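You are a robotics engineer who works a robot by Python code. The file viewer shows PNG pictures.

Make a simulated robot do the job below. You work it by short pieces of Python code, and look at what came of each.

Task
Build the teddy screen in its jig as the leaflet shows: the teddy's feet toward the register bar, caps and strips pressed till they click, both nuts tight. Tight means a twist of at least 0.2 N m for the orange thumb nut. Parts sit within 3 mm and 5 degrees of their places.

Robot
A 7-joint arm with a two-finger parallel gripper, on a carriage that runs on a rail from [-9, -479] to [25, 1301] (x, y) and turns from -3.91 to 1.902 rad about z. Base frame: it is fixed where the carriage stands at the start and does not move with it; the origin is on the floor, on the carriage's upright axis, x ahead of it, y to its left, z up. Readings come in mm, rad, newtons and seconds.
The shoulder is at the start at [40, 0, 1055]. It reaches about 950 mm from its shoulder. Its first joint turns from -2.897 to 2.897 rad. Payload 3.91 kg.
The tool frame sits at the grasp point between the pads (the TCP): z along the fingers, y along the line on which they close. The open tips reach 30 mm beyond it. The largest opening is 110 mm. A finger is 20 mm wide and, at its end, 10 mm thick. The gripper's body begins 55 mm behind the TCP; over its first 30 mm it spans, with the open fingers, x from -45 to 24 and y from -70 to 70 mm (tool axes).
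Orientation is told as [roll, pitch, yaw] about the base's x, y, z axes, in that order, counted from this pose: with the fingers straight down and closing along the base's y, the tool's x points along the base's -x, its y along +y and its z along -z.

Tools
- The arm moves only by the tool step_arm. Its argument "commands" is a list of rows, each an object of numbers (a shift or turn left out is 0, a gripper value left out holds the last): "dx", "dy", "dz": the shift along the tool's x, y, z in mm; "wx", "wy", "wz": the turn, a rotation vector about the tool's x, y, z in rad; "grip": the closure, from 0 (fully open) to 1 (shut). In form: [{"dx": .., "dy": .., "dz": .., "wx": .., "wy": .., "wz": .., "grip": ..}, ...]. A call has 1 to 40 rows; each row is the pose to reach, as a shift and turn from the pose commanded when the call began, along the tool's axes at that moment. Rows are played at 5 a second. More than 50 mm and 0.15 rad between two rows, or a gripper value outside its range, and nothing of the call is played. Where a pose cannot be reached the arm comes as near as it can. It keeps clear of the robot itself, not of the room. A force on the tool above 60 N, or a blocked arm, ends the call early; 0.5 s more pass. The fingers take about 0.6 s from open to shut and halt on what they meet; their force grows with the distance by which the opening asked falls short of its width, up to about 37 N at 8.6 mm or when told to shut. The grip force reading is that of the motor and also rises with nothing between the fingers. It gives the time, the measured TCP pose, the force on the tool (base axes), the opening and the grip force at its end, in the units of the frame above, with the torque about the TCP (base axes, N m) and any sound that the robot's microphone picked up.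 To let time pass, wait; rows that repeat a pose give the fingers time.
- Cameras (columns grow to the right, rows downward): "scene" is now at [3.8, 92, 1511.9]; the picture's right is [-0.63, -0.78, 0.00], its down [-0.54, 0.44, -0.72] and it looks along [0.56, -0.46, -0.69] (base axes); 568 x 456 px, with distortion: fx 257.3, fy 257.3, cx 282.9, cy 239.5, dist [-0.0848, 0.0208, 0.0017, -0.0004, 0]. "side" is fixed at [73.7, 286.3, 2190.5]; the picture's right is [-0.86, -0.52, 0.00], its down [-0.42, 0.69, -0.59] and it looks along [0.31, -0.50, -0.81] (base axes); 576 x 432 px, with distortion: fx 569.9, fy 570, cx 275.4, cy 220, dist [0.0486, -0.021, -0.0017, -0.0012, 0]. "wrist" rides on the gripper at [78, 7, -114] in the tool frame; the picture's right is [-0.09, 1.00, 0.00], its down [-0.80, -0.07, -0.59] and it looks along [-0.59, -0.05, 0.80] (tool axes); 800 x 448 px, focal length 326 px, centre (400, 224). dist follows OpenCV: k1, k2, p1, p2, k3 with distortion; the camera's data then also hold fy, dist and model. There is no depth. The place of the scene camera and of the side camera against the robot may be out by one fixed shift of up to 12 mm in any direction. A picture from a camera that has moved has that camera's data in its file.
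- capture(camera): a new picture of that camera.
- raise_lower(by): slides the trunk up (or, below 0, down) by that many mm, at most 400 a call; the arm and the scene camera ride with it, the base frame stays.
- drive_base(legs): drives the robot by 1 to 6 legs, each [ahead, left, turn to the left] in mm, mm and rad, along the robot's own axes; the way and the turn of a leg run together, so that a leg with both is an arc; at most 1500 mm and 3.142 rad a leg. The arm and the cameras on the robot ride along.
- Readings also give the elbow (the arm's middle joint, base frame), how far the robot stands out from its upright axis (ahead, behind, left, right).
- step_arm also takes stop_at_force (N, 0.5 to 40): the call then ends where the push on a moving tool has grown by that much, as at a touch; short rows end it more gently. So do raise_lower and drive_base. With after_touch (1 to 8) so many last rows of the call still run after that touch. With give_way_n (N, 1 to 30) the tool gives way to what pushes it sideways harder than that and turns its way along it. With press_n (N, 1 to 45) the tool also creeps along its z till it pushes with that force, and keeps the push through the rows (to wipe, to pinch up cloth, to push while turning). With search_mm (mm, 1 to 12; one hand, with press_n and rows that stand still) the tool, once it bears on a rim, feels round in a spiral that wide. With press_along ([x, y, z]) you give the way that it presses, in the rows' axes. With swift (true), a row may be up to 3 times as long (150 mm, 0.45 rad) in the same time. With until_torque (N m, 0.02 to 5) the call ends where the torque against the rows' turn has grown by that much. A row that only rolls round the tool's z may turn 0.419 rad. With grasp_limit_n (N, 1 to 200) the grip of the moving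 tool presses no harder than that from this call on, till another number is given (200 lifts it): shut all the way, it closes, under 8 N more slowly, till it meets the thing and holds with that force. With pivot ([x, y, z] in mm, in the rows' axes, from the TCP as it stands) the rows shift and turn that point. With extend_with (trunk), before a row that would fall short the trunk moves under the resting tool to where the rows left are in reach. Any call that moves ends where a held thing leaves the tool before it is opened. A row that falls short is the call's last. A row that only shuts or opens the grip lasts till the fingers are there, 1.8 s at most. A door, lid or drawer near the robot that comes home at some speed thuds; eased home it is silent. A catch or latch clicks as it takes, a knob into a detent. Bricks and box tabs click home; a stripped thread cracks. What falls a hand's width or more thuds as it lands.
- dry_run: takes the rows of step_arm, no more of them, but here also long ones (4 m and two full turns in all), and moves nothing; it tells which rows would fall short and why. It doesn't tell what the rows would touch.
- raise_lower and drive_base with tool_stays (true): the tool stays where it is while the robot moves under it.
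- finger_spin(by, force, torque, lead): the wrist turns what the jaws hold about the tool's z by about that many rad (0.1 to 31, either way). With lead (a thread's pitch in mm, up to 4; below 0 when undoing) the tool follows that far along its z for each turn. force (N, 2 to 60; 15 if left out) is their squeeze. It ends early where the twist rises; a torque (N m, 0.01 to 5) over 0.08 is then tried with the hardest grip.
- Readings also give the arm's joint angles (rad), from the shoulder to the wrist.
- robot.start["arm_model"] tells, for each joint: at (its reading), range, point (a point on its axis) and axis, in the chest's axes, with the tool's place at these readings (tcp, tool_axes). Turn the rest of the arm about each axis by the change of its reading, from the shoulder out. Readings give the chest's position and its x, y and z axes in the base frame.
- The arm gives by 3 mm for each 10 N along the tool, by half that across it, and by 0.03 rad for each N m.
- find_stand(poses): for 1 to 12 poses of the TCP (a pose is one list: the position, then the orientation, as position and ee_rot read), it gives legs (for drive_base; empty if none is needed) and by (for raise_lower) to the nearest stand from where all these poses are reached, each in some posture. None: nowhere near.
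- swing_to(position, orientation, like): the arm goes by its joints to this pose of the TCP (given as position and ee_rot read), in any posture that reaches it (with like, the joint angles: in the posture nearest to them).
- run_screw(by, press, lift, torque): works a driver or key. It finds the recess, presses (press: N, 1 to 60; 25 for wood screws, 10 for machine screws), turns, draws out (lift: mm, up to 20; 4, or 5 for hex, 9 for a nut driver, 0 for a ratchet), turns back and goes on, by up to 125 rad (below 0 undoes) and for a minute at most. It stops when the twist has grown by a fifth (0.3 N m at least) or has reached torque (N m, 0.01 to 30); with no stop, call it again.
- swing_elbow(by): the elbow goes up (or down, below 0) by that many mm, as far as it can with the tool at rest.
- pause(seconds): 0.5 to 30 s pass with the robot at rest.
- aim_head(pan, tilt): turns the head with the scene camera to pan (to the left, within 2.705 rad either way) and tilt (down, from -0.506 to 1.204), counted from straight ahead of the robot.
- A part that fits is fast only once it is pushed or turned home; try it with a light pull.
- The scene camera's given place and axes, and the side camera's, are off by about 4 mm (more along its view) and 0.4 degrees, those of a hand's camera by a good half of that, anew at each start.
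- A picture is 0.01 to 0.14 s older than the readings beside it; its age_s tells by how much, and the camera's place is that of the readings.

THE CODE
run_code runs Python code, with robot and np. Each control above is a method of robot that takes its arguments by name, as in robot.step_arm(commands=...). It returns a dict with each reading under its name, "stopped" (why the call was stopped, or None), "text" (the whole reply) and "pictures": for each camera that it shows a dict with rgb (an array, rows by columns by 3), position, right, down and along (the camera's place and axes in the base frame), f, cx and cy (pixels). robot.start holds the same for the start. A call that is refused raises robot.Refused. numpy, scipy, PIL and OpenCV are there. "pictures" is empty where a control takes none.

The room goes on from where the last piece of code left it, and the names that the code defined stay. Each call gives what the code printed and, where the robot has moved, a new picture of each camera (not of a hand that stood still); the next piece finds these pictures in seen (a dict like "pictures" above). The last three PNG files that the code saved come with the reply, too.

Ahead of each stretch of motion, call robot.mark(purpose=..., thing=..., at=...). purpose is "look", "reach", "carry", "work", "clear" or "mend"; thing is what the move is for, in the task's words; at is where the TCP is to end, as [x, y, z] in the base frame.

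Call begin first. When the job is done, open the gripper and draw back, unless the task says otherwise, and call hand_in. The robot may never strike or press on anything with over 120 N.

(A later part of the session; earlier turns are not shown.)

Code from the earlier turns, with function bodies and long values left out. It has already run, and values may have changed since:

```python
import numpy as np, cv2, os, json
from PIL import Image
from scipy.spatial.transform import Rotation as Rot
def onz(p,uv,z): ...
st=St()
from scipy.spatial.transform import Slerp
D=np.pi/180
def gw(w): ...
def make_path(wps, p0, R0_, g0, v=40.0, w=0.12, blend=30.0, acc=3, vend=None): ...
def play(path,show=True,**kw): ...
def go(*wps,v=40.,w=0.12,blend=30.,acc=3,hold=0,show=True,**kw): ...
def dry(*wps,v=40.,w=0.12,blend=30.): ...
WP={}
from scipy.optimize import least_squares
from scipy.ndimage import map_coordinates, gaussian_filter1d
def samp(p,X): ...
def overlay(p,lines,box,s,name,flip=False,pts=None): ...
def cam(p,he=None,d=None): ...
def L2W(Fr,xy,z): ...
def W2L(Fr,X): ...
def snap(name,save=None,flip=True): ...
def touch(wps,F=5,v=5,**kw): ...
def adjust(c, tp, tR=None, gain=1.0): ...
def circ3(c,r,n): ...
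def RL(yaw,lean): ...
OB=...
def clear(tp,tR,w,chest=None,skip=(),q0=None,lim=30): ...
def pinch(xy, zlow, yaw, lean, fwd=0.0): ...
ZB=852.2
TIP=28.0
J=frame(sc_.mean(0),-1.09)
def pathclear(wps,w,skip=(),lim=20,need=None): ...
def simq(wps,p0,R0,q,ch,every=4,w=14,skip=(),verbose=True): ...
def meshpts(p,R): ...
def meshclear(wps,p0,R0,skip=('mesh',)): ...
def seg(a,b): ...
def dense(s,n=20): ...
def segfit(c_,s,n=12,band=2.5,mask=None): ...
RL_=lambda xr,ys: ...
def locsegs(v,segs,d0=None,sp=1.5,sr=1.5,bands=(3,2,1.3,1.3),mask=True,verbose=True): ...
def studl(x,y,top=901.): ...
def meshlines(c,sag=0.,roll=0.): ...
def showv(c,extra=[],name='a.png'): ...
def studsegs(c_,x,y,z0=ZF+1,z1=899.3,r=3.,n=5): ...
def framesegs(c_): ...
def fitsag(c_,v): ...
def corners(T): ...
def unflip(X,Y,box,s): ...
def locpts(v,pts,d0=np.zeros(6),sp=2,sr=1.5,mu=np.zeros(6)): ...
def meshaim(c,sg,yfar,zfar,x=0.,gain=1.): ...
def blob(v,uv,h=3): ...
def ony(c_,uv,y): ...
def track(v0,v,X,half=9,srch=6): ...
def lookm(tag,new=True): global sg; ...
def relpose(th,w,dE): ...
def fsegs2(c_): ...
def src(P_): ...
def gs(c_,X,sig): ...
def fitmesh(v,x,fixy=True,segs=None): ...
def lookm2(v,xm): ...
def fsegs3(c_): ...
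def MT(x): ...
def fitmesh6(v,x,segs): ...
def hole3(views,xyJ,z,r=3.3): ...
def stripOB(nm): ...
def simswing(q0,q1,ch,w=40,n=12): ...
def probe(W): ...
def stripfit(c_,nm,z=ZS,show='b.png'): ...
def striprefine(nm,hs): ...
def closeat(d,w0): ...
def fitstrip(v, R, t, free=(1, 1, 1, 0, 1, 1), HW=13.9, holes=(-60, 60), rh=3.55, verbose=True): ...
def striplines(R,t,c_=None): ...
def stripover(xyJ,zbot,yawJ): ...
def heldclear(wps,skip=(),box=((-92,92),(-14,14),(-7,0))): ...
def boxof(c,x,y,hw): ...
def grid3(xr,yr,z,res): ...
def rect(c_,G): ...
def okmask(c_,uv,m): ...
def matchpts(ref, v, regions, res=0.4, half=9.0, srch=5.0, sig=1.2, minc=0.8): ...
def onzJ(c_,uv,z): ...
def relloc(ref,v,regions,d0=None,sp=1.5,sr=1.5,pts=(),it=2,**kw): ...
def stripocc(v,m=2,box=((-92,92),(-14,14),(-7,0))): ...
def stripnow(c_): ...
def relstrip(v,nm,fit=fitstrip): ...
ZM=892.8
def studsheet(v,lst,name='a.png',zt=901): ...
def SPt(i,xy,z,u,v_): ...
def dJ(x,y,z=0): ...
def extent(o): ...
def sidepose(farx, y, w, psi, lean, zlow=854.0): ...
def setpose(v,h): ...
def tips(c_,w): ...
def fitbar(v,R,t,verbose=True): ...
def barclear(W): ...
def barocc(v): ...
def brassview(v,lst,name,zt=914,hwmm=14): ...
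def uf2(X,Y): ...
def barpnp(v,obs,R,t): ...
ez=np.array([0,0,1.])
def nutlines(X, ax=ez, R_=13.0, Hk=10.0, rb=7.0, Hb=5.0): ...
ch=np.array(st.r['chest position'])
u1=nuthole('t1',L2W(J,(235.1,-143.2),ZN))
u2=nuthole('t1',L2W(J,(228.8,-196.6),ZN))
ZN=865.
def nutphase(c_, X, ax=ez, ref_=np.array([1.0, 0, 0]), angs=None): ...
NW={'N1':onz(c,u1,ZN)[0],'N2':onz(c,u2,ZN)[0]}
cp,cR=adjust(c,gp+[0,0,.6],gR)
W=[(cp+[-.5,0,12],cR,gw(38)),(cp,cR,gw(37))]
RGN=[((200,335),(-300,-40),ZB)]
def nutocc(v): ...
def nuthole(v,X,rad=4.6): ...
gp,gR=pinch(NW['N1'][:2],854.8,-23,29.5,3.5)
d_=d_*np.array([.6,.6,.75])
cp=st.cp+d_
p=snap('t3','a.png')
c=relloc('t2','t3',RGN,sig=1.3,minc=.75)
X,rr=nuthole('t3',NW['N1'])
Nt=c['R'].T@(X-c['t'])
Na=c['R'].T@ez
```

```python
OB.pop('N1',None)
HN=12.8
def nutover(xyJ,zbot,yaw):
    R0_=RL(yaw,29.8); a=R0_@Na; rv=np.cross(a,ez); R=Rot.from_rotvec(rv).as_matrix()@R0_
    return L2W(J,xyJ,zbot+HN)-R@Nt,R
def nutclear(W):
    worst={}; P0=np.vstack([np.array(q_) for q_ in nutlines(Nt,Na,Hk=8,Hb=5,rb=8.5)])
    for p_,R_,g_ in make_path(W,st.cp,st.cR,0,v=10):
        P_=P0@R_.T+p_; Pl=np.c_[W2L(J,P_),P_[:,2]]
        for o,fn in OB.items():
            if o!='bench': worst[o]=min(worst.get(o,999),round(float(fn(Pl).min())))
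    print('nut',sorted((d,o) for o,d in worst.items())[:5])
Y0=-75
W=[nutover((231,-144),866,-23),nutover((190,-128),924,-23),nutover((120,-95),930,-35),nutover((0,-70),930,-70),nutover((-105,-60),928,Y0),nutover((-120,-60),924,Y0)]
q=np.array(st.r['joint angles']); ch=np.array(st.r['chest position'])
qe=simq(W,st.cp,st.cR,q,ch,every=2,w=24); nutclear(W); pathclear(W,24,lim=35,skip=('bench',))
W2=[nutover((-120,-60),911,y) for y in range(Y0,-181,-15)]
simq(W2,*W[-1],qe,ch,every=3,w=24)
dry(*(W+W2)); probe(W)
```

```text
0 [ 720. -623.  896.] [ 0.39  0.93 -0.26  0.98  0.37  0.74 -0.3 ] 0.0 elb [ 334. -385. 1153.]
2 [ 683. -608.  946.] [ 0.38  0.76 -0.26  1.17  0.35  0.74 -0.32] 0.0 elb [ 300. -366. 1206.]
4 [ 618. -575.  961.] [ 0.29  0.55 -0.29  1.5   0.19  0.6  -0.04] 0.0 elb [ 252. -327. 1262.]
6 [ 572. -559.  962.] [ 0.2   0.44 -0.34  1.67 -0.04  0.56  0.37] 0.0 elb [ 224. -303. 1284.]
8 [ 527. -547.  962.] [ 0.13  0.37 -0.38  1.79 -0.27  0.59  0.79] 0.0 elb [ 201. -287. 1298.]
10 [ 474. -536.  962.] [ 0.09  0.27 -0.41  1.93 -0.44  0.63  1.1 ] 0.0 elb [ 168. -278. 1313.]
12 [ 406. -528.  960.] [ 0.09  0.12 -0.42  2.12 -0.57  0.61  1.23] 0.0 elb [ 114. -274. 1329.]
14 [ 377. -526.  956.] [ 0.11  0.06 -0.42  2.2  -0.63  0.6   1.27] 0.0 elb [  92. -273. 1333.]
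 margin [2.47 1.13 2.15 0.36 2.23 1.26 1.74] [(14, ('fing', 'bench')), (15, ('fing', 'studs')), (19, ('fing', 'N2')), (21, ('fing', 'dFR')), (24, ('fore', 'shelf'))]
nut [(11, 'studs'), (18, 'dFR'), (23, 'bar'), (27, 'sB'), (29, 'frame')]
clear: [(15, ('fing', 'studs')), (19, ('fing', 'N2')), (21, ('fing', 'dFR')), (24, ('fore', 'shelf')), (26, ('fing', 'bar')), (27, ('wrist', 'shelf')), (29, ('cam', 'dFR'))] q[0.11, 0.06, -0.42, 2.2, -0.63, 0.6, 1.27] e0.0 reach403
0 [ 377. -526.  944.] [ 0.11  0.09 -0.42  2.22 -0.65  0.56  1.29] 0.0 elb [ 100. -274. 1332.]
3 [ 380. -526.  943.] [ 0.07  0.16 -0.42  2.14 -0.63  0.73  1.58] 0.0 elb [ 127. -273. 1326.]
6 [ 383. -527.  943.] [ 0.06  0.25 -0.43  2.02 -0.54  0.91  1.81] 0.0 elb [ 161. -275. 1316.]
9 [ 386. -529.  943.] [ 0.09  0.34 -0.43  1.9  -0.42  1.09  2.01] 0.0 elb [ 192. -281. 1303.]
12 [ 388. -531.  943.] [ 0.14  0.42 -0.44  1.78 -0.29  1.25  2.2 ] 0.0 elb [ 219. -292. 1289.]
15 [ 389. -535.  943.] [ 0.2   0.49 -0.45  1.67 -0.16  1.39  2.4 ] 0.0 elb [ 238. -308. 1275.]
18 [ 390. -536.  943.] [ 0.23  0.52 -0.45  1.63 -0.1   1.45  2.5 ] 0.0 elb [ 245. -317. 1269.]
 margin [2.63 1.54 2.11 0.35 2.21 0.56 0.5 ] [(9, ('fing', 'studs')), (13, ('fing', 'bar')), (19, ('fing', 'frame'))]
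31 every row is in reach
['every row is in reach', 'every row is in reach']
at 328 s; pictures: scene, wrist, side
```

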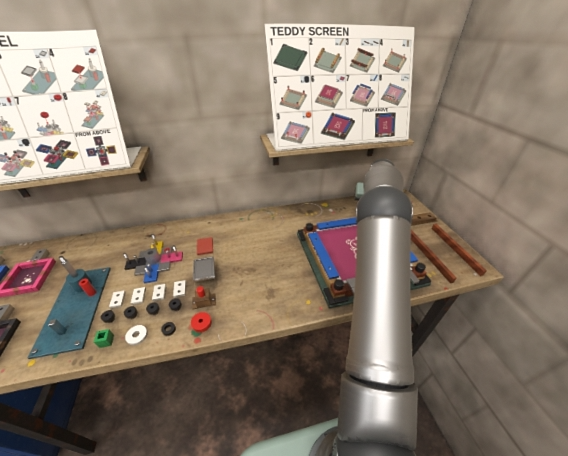

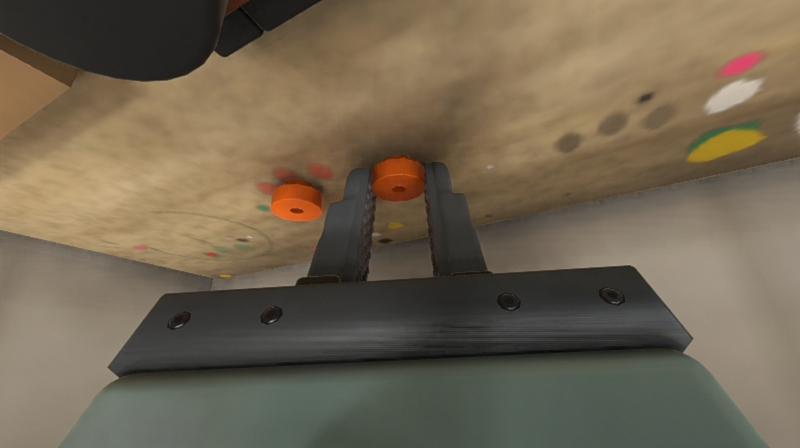

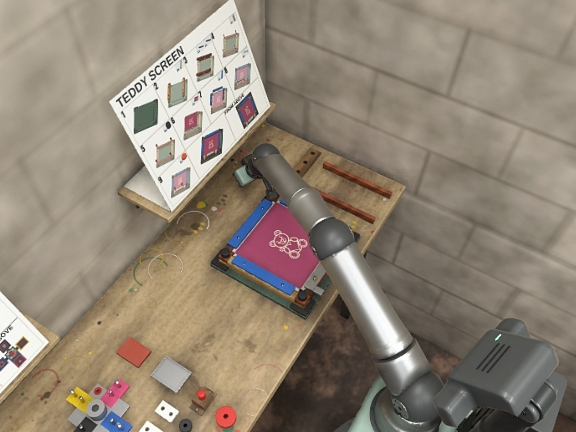

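```python
fin,_=nutover((-120,-60),911,Y0)
robot.mark(purpose='carry',thing='orange thumb nut',at=fin.round(1).tolist())
r=go(*W,v=36,w=.11,blend=25,hold=1)
p=snap('t4','a.png'); p['occ']=[np.array([Nt+[x,y,z] for x in(-14,20) for y in(-15,15) for z in(-10,18)])]
c=relloc('q4','t4',[((-70,70),(-60,60),ZM)],d0=[.4,-1.2,-.3,0,0,0],sp=2,sr=2,sig=1.8)
def nutnow(c_):
    X=c_['t']+c_['R']@Nt; a=c_['R']@Na; b=X-a*HN; print('nut bottom',W2L(J,b),round(b[2],2),'tilt',(a[:2]*1e3).round(1)); return b
nutnow(c)
Ls=nutlines(c['t']+c['R']@Nt,c['R']@Na,Hk=8,Hb=4.8,rb=8.5)
for y in(60,-60): Ls+=[dense(s) for s,n in studsegs(c,-120,y,900,912)]+[np.array(circ3(L2W(J,(-120,y),z),r_,ez)) for z,r_ in((913,1.8),(900,3))]
a=overlay(c,Ls,(355,95,445,205),8,None,flip=True); b=overlay(c,[],(355,95,445,205),8,None,flip=True)
Image.fromarray(np.hstack([a,b])).save('b.png')
```

```text
t 331.5 p [375.5, -527.8, 953.5] rpy [-0.001, -0.52, -1.307] F [-0.1, -0.6, -0.8] T [0.0, 0.0, 0.05] w 23.9 ff 37.0 stop None
    joints allow a turn about the tool's z of : [3.316, -4.189]
   meas-cmd [-1.5  -1.39 -2.48] [0.0001, -0.0006, 0.0015] q [-0.74, 0.237, -1.377, 2.208, -0.211, 0.496, 0.887] elbow [131.1, -212.7, 1325.9] chest [-5.0, -250.4, 957.2]
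  snap t4 [ 375.41 -527.57  953.61] [  0.03 -29.71 -74.96] -cmd [-1.59 -1.16 -2.37] [ 1.8 -1.5  1. ]
n 41 {np.float64(892.8): (41, [0.01, 0.01])} d [ 1.   -1.84 -1.11  0.19 -1.19 -0.49] +- [0.18 0.23 0.28 1.27 1.17 1.11]
nut bottom [-120.44  -62.94] 920.51 tilt [-2.7 -1.9]
at 332 s; pictures: scene, wrist, side, a.png, b.png
```

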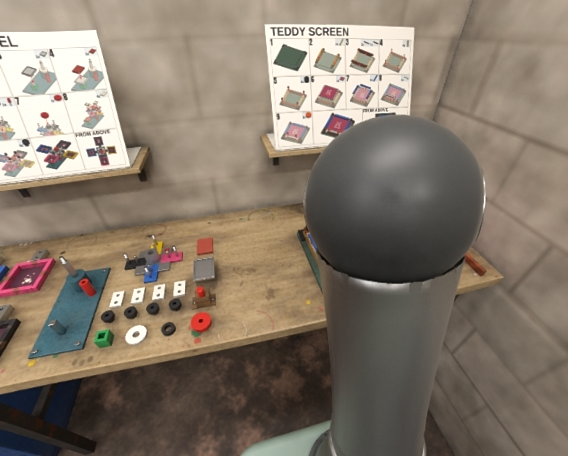

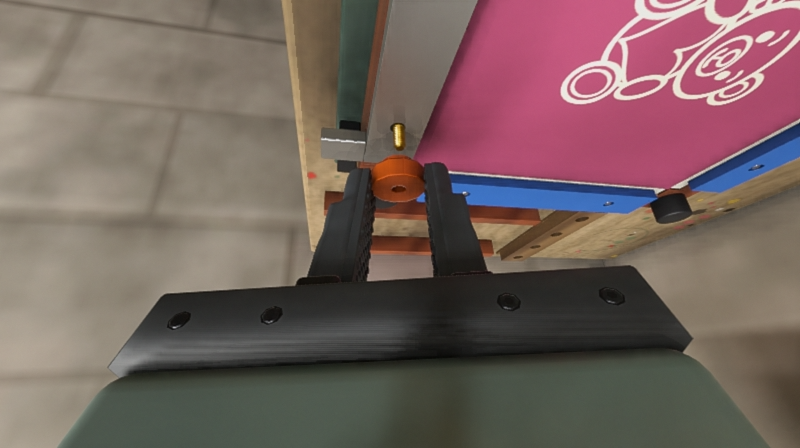

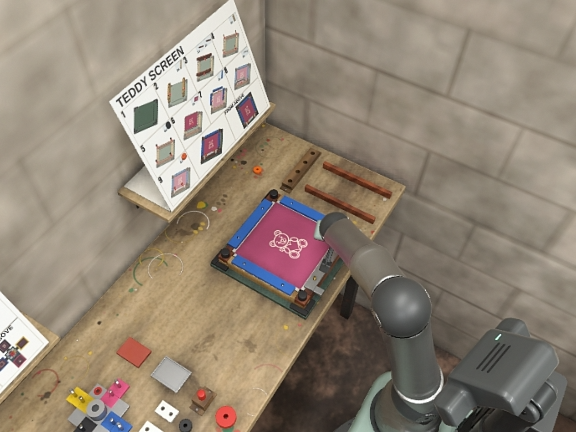

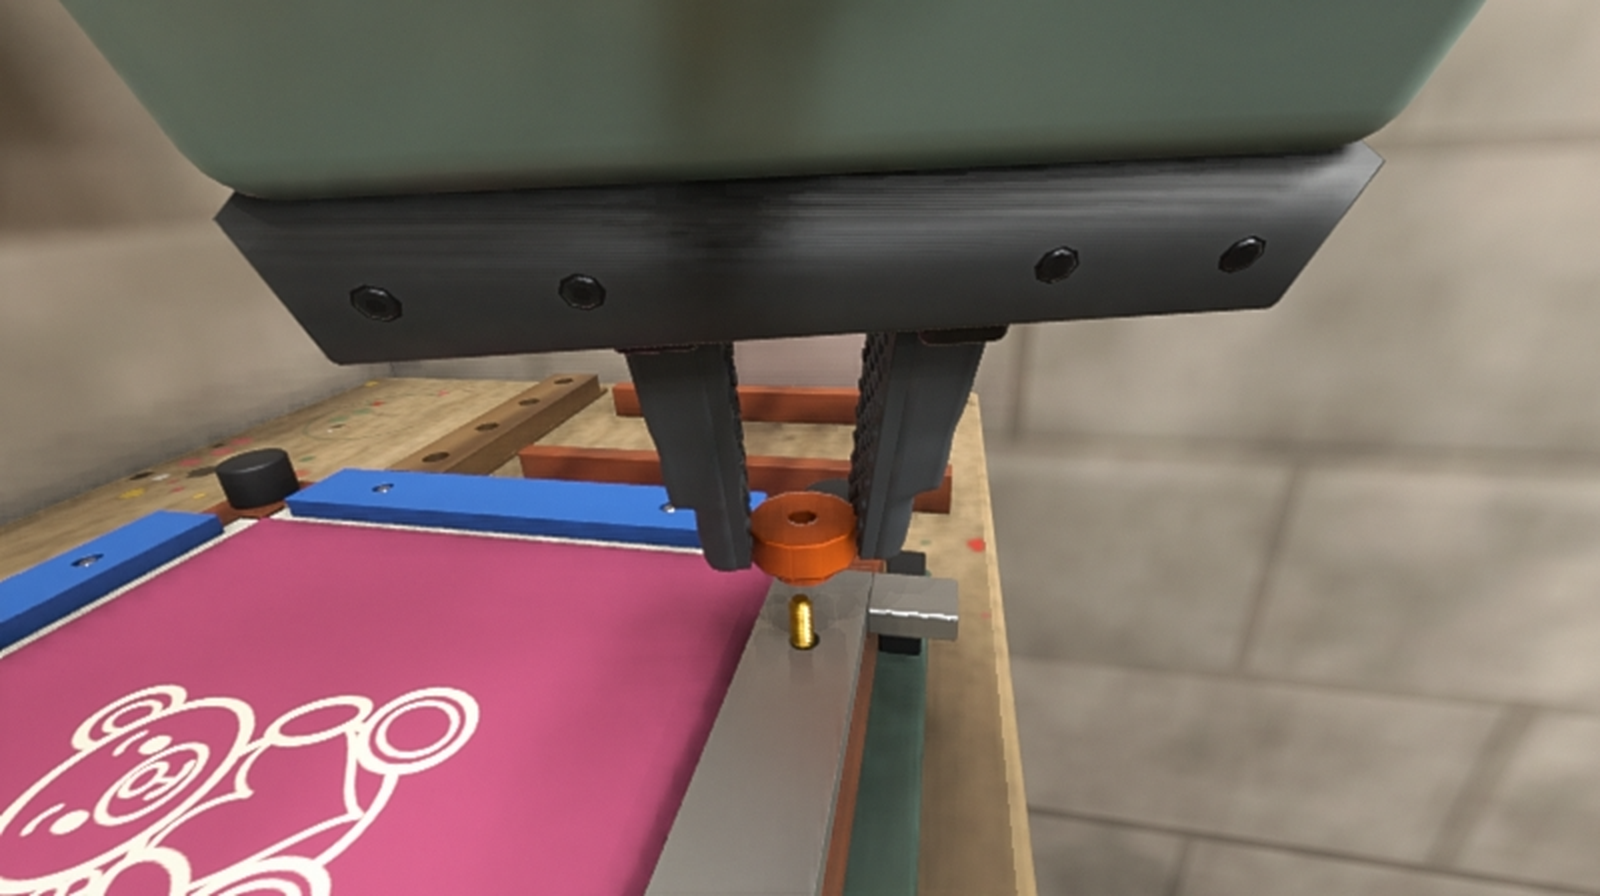

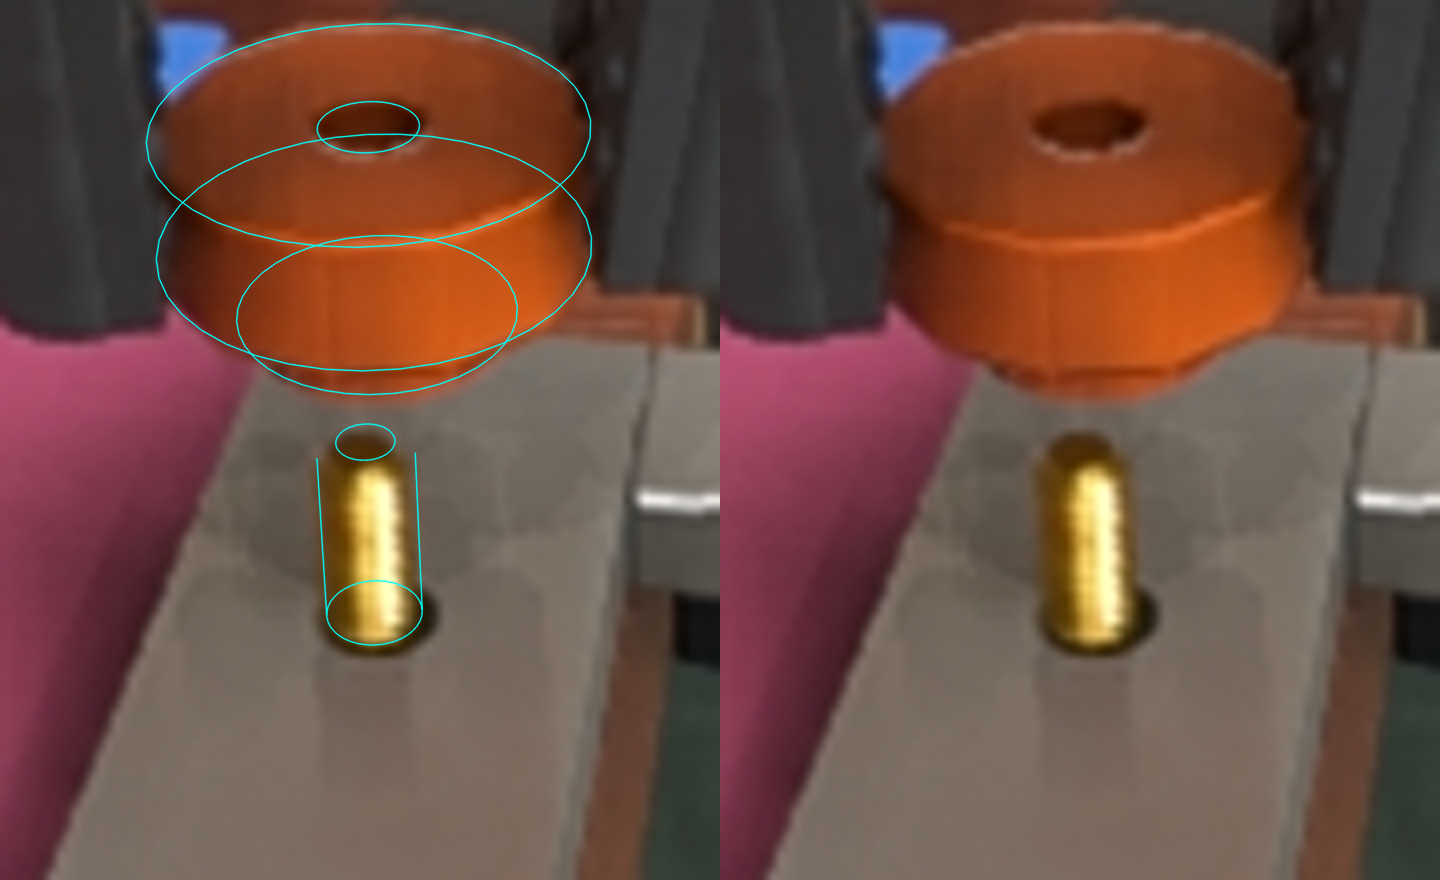

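```python
TG=np.array([-119.85,-59.6])
tp,tR=nutover(TG,915.5,Y0); cp,cR=adjust(c,tp,tR); print(cp-st.cp)
cp=st.cp+(cp-st.cp)*[.8,.75,1]
r=go((cp,cR),v=6,acc=1,hold=1)
NOCC=WP['t4']['occ']
p=snap('t5'); p['occ']=NOCC
c=relloc('t4','t5',[((-70,70),(-60,60),ZM),((190,330),(-400,-220),ZB)],sig=1.4); b=nutnow(c); print(TG-W2L(J,b))
def nutview(c_,xy,name='b.png'):
    Ls=nutlines(c_['t']+c_['R']@Nt,c_['R']@Na,Hk=8,Hb=4.8,rb=8.5)+[dense(s) for s,n in studsegs(c_,xy[0],xy[1],900,911.6)]+[np.array(circ3(L2W(J,xy,z),r_,ez)) for z,r_ in((912.7,1.8),(900,3))]
    a=overlay(c_,Ls,(355,105,445,215),8,None,flip=True); b=overlay(c_,[],(355,105,445,215),8,None,flip=True)
    Image.fromarray(np.hstack([a,b])).save(name)
nutview(c,TG)
```

```text
[ 0.74  3.39 -5.02]
t 332.2 p [376.9, -524.8, 950.0] rpy [-0.001, -0.52, -1.305] F [-0.1, 0.1, -1.1] T [0.04, -0.02, 0.04] w 23.9 ff 36.0 stop None
    joints allow a turn about the tool's z of : [3.316, -4.189]
   meas-cmd [-0.69 -0.93 -0.96] [0.002, -0.0033, 0.004] q [-0.73, 0.248, -1.361, 2.211, -0.202, 0.489, 0.888] elbow [134.6, -211.2, 1322.8] chest [-4.9, -250.3, 957.2]
  snap t5 [ 376.95 -524.82  950.33] [ -0.04 -29.76 -74.86] -cmd [-0.65 -0.95 -0.63] [ 2.7 -3.4  2.5]
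n 260 {np.float64(892.8): (70, [0.01, 0.02]), np.float64(852.2): (190, [0.14, 0.41])} d [ 1.34 -2.06 -1.5   1.52 -1.16 -1.6 ] +- [0.08 0.06 0.1  0.19 0.28 0.11]
nut bottom [-118.64  -60.37] 916.84 tilt [-1.8 -2.3]
[-1.21  0.77]
at 332 s; pictures: scene, wrist, side, b.png
```

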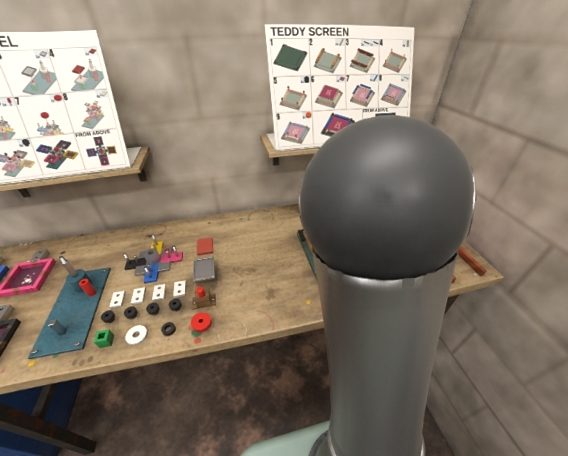

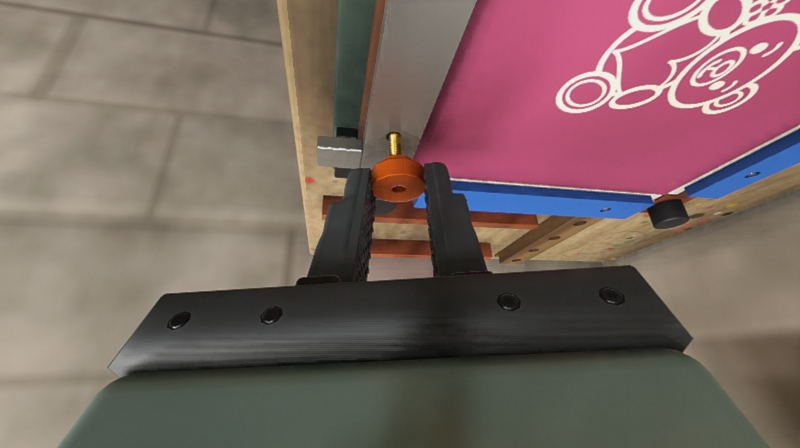

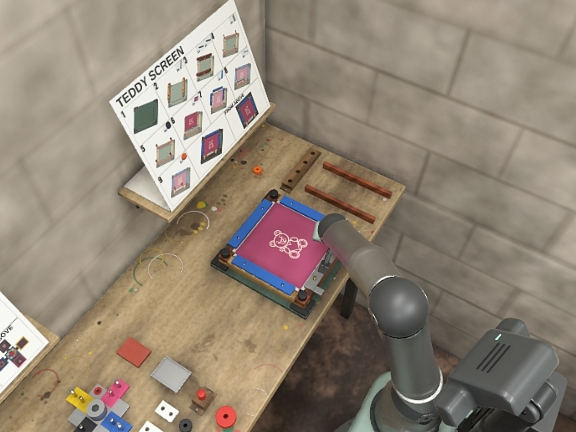

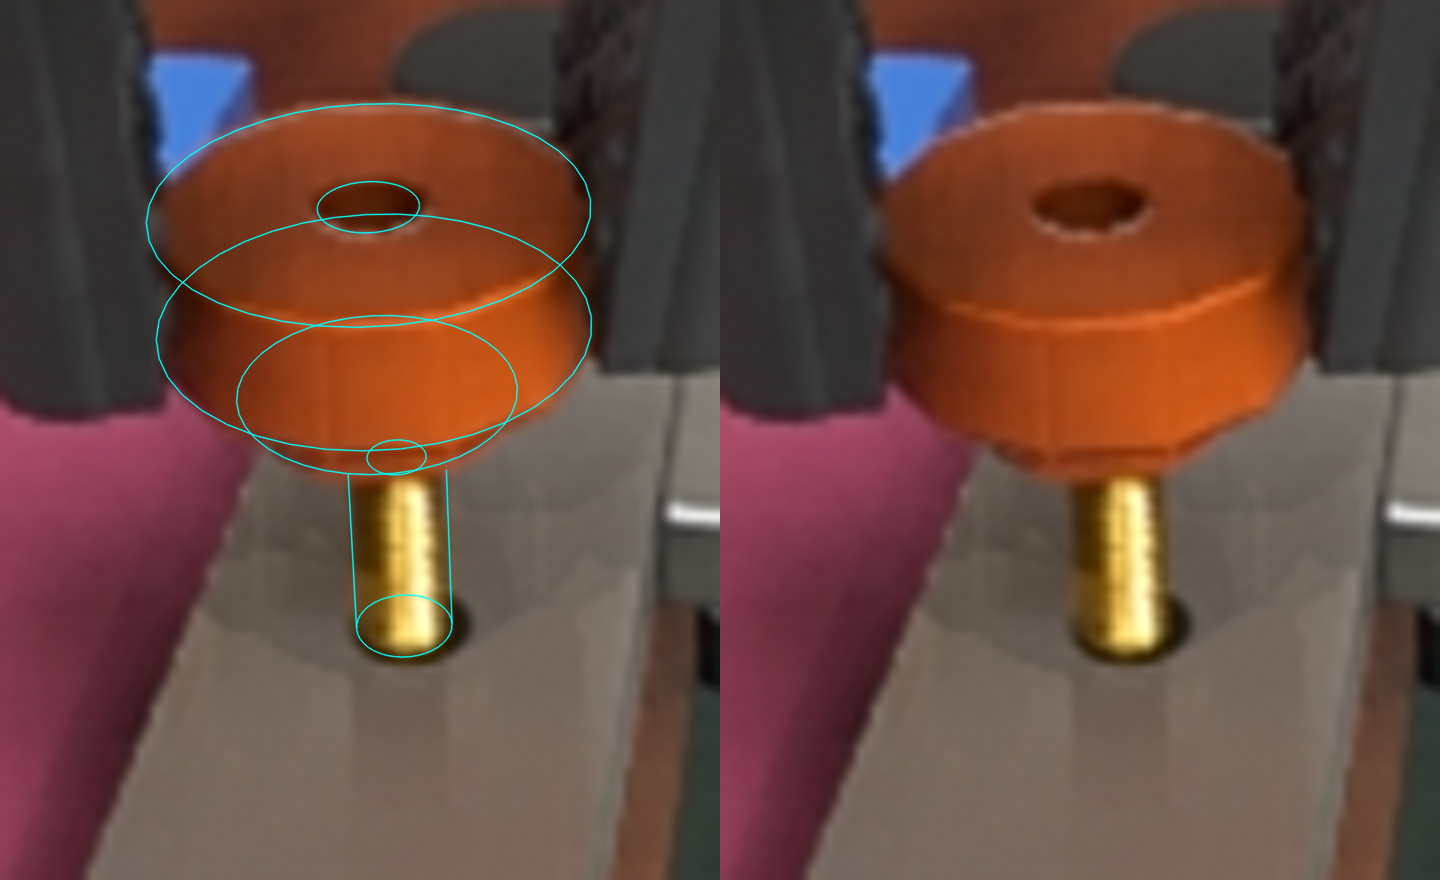

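```python
RGS=[((-70,70),(-60,60),ZM)]
r=go((st.cp+dJ(-.8,.4,-2.4),None),v=5,acc=1,hold=1)
p=snap('t6'); p['occ']=NOCC
c=relloc('t5','t6',RGS,sig=1.4); b=nutnow(c); e=TG-W2L(J,b); print(e)
if np.linalg.norm(e)<1.1:
    cp=st.cp+dJ(*(e*.5))
    r=touch([(cp-[0,0,.6],None),(cp-[0,0,17],None)],F=4,v=2.5)
    p=snap('t7','a.png'); p['occ']=NOCC; c=relloc('t6','t7',RGS,sig=1.4); b=nutnow(c); print(r.get('heard'))
nutview(c,TG)
```

```text
t 332.9 p [375.6, -525.5, 948.3] rpy [-0.001, -0.52, -1.305] F [0.0, -0.5, -0.5] T [0.02, 0.01, -0.01] w 23.9 ff 36.5 stop None
    joints allow a turn about the tool's z of : [3.316, -4.189]
   meas-cmd [-1.2  -2.04 -0.26] [0.002, -0.0033, 0.004] q [-0.726, 0.25, -1.36, 2.217, -0.201, 0.482, 0.888] elbow [137.1, -211.8, 1324.2] chest [-5.0, -250.4, 957.2]
  snap t6 [ 375.48 -525.35  948.21] [ -0.09 -29.72 -74.84] -cmd [-1.32 -1.9  -0.35] [ 3.1 -2.5  2.4]
n 69 {np.float64(892.8): (69, [0.01, 0.01])} d [ 1.79 -1.11 -1.51  1.33 -1.81 -1.56] +- [0.1  0.15 0.17 0.85 0.71 0.74]
nut bottom [-119.68  -59.97] 914.7 tilt [-1.6 -2.4]
[-0.17  0.37]
t 334.1 p [377.0, -525.2, 944.3] rpy [-0.001, -0.52, -1.307] F [-0.2, -0.6, 0.4] T [-0.01, -0.02, -0.01] w 23.9 ff 36.5 stop stopped in row 3: the force on the tool changed by as much as was asked; the commanded pose now lies on the row's line, as far along as the tool got
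    joints allow a turn about the tool's z of : [3.316, -4.189]
    stopped in row 3 : the force on the tool changed by as much as was asked; the commanded pose now lies on the row's line, as far along as the tool got
  snap t7 [ 377.09 -524.89  944.97] [ -0.01 -29.79 -74.95] -cmd [0.09 0.31 0.67] [ 2.2 -4.   1.3]
n 71 {np.float64(892.8): (71, [0.01, 0.01])} d [ 1.15 -1.67 -1.2   1.7  -0.95 -0.09] +- [0.11 0.15 0.17 0.83 0.72 0.79]
nut bottom [-118.68  -60.06] 911.78 tilt [-2.2 -1.9]
None
at 334 s; pictures: scene, wrist, side, a.png, b.png
```

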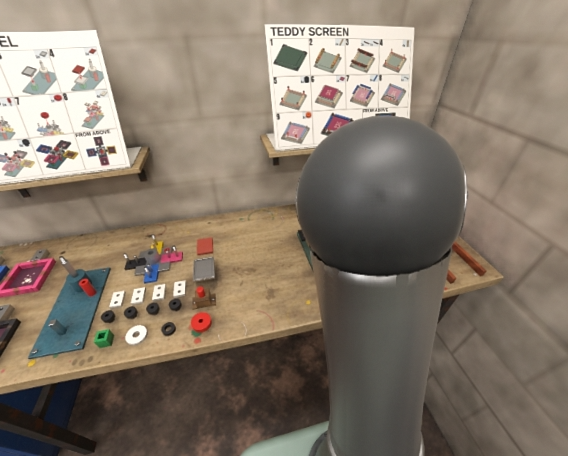

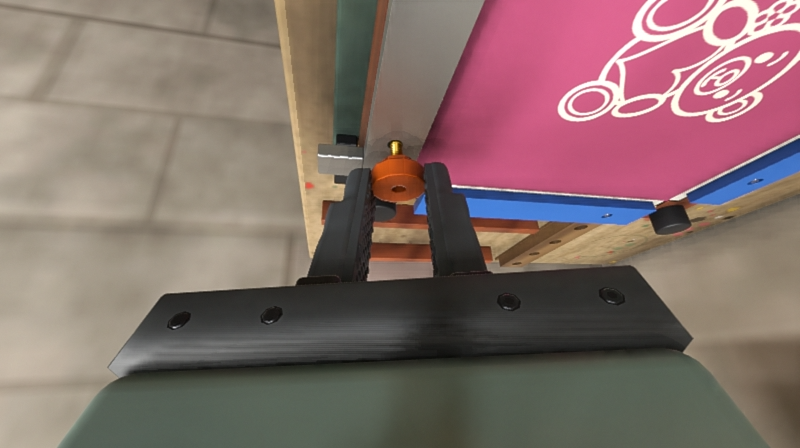

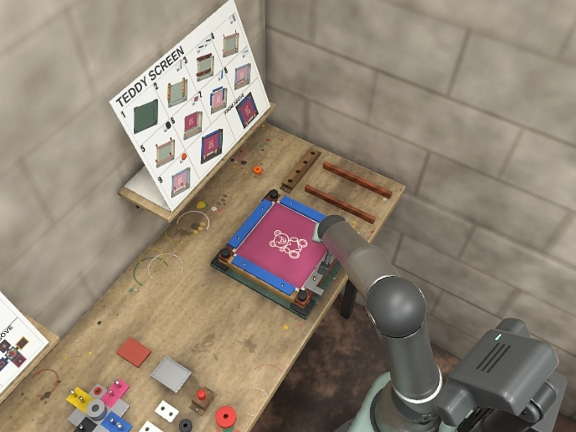

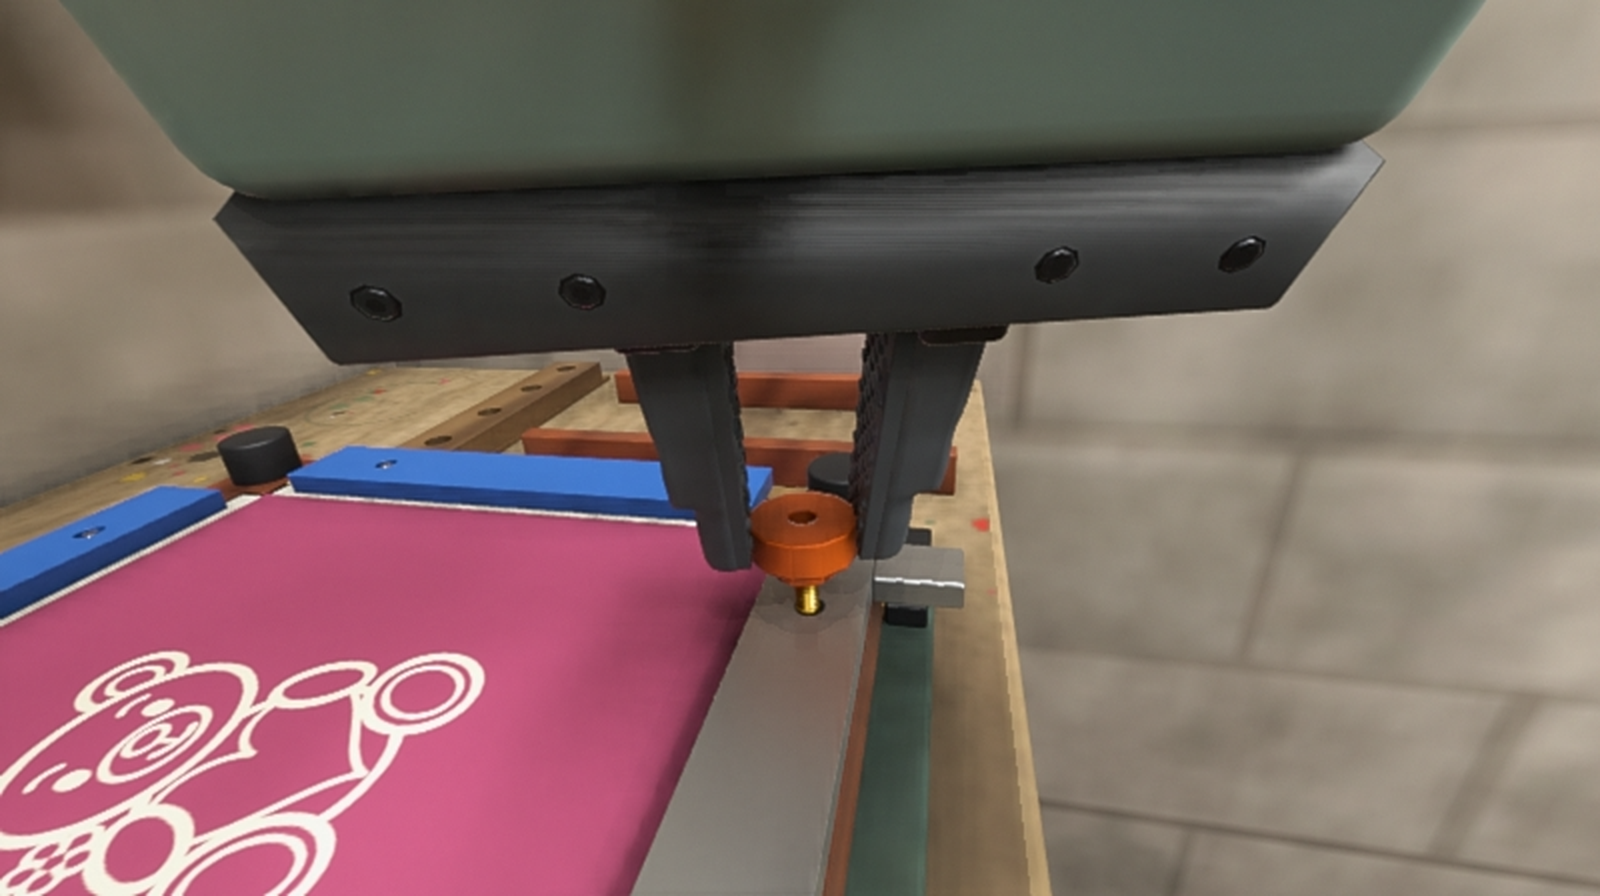

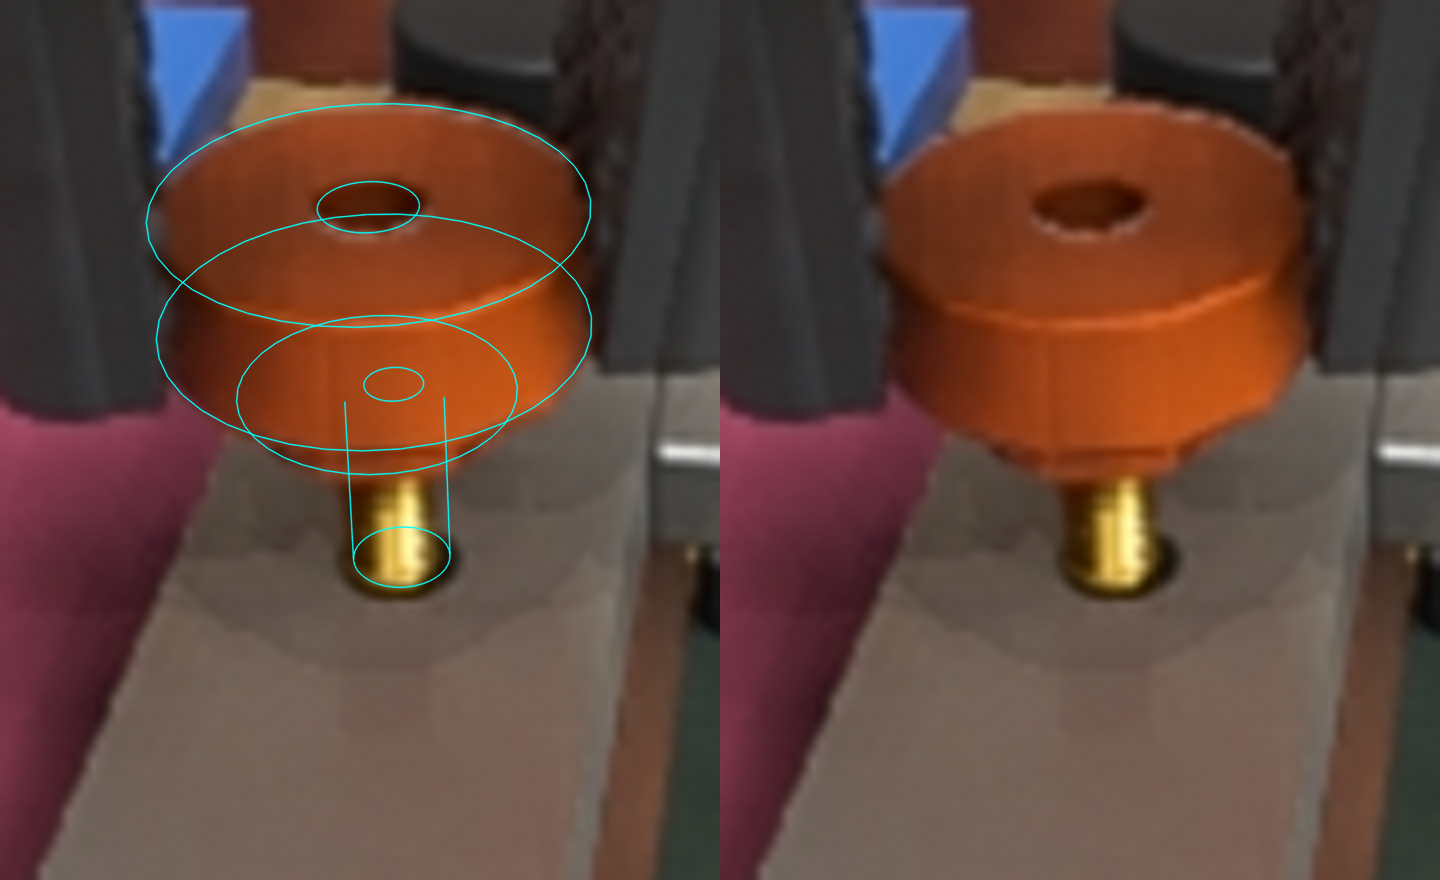

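```python
cp=st.cp+dJ(-.9,.1)
r=touch([(cp,None),(cp-[0,0,12],None)],F=5,v=2)
p=snap('t8'); p['occ']=NOCC; c=relloc('t7','t8',RGS,sig=1.4); b=nutnow(c); print(r.get('heard'))
nutview(c,TG)
```

```text
t 335.8 p [375.8, -524.0, 938.6] rpy [0.0, -0.52, -1.307] F [-0.1, 0.3, 0.3] T [-0.02, 0.04, 0.04] w 23.4 ff 35.3 stop stopped in row 6: the force on the tool changed by as much as was asked; the commanded pose now lies on the row's line, as far along as the tool got
    joints allow a turn about the tool's z of : [3.316, -4.189]
    stopped in row 6 : the force on the tool changed by as much as was asked; the commanded pose now lies on the row's line, as far along as the tool got
  snap t8 [ 375.53 -524.66  937.94] [ -0.05 -29.75 -74.87] -cmd [-0.27 -0.66 -0.66] [ 2.8 -3.2  2.3]
n 72 {np.float64(892.8): (72, [0.02, 0.01])} d [ 2.09 -2.11 -1.42  0.86 -0.35  2.03] +- [0.11 0.15 0.16 0.84 0.67 0.8 ]
nut bottom [-119.31  -60.28] 904.52 tilt [-0.9 -1.7]
None
at 336 s; pictures: scene, wrist, side, b.png
```

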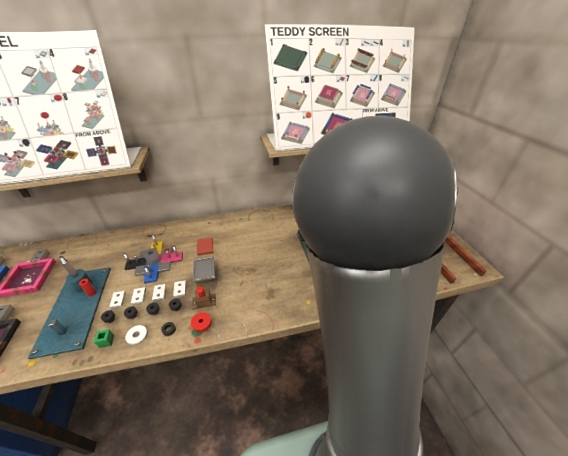

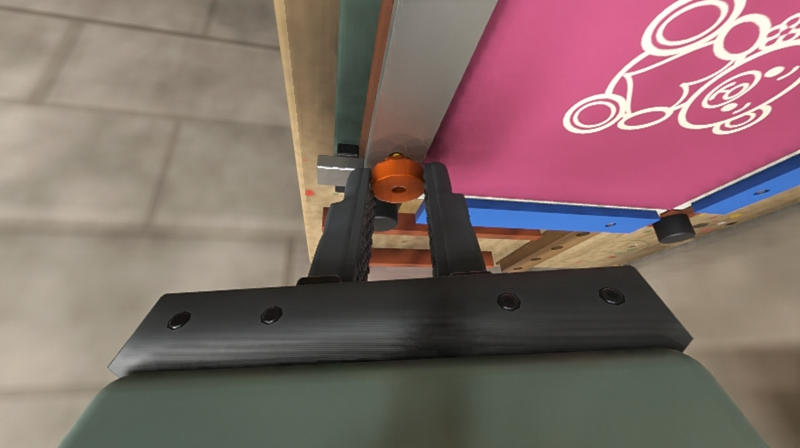

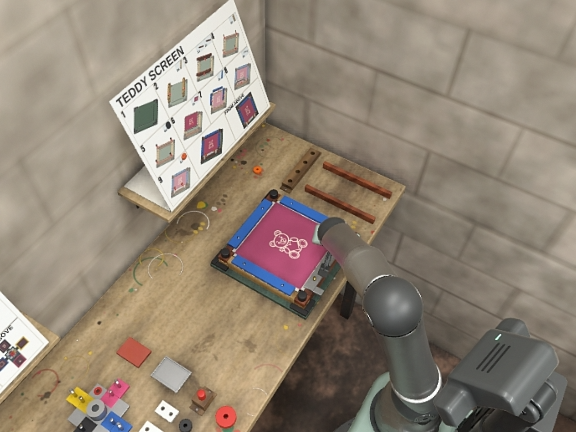

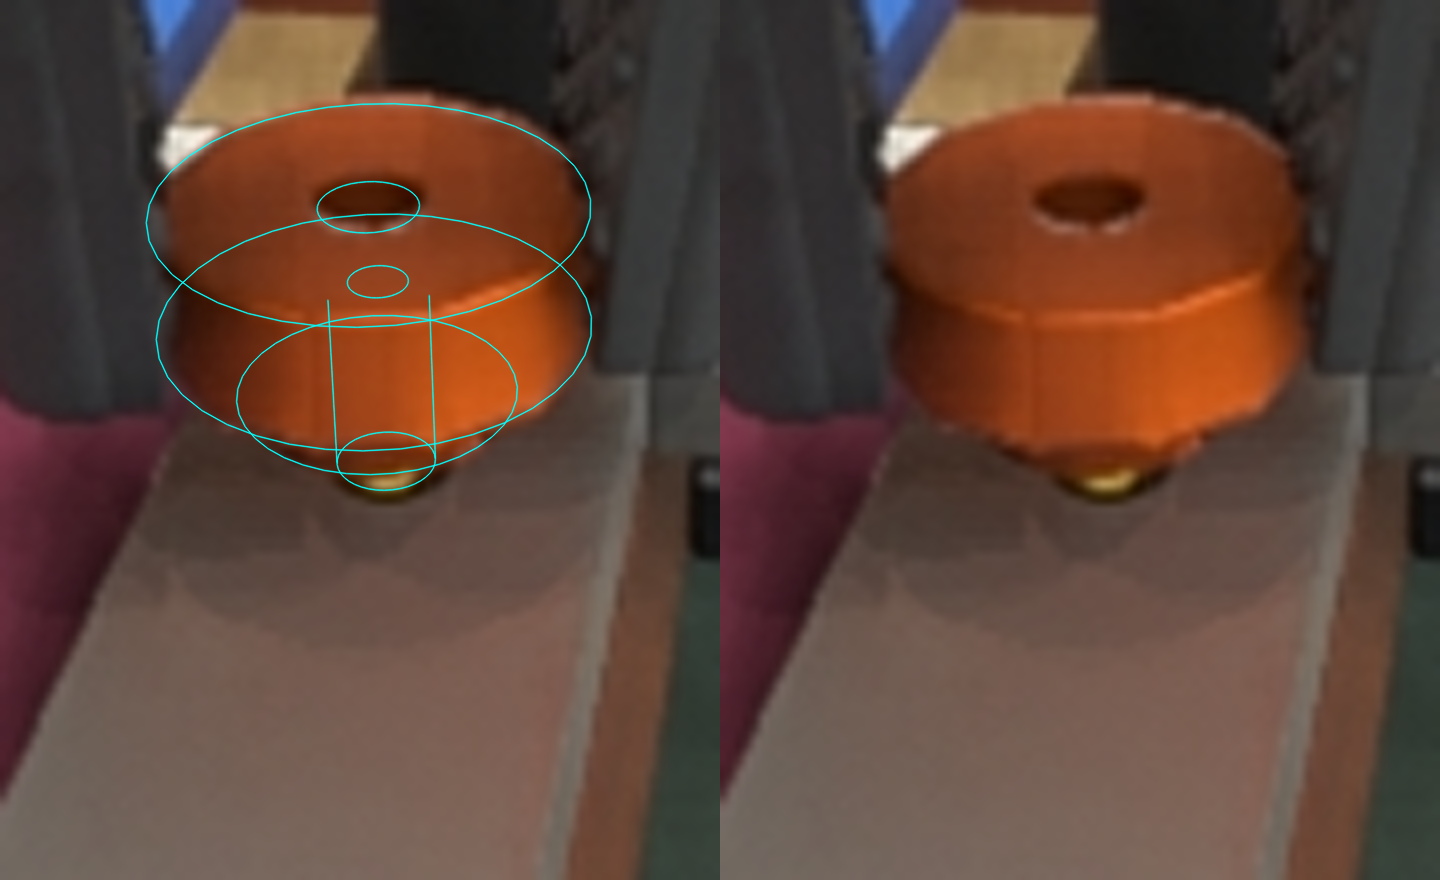

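```python
Xn=c['t']+c['R']@Nt+np.array([0,0,.3]); print('nut top',W2L(J,Xn),Xn[2])
STUD=np.array([-119.5,-60.])
Rv=RL(Y0,0); tp=L2W(J,STUD,Xn[2]-9.3+TIP)
# hand's offset between seen and commanded place, for the upright tool
off=c['t']-st.cp; print('off',off)
offv=np.array([off[0]*.6,off[1]*.25,-1.3])
cpv=tp-offv
wps=[]
for k in (1,2,3):
    Rk=Slerp([0,1],Rot.from_matrix(np.array([st.cR,Rv])))(k/3).as_matrix(); piv=np.array([1.5,0,24.])
    a_=st.cp+st.cR@piv; b_=cpv+Rv@piv; wps.append((a_+(b_-a_)*k/3-Rk@piv+[0,0,1.0*(k<3)],Rk,gw(37)))
pathclear(wps,37,lim=30,skip=('studs',)); dry(*wps)
robot.mark(purpose='reach',thing='orange thumb nut',at=tp.round(1).tolist())
play([(st.cp,st.cR,gw(31)),(st.cp,st.cR,gw(37))],show=False)
r=go(*wps,v=20,w=.09,blend=3,acc=2,hold=1)
p=snap('t9','a.png'); p['occ']=[]
```

```text
nut top [-119.32  -60.3 ] 917.6235238046418
off [ 1.82 -2.77 -2.08]
clear: [(9, ('fing', 'bar')), (15, ('fing', 'frame'))] q[-0.23, 0.48, -1.16, 1.93, 0.5, 1.07, 0.16] e0.0 reach484
7 every row is in reach
t 338.6 p [378.9, -535.6, 937.1] rpy [0.004, 0.003, -1.307] F [-0.6, 0.4, -0.4] T [-0.01, -0.02, -0.02] w 37.5 ff 0.0 stop None
    joints allow a turn about the tool's z of : [3.316, -3.491]
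   meas-cmd [-0.03 -0.04 -0.52] [0.0039, -0.0031, 0.002] q [-0.047, 0.354, -0.887, 1.932, 0.33, 1.005, 0.316] elbow [191.8, -272.3, 1306.5] chest [-5.0, -250.4, 957.2]
  snap t9 [ 378.7  -535.78  937.23] [  0.25   0.14 -74.97] -cmd [-0.22 -0.21 -0.39] [ 3.5 -3.6  0.5]
at 339 s; pictures: scene, wrist, side, a.png
```

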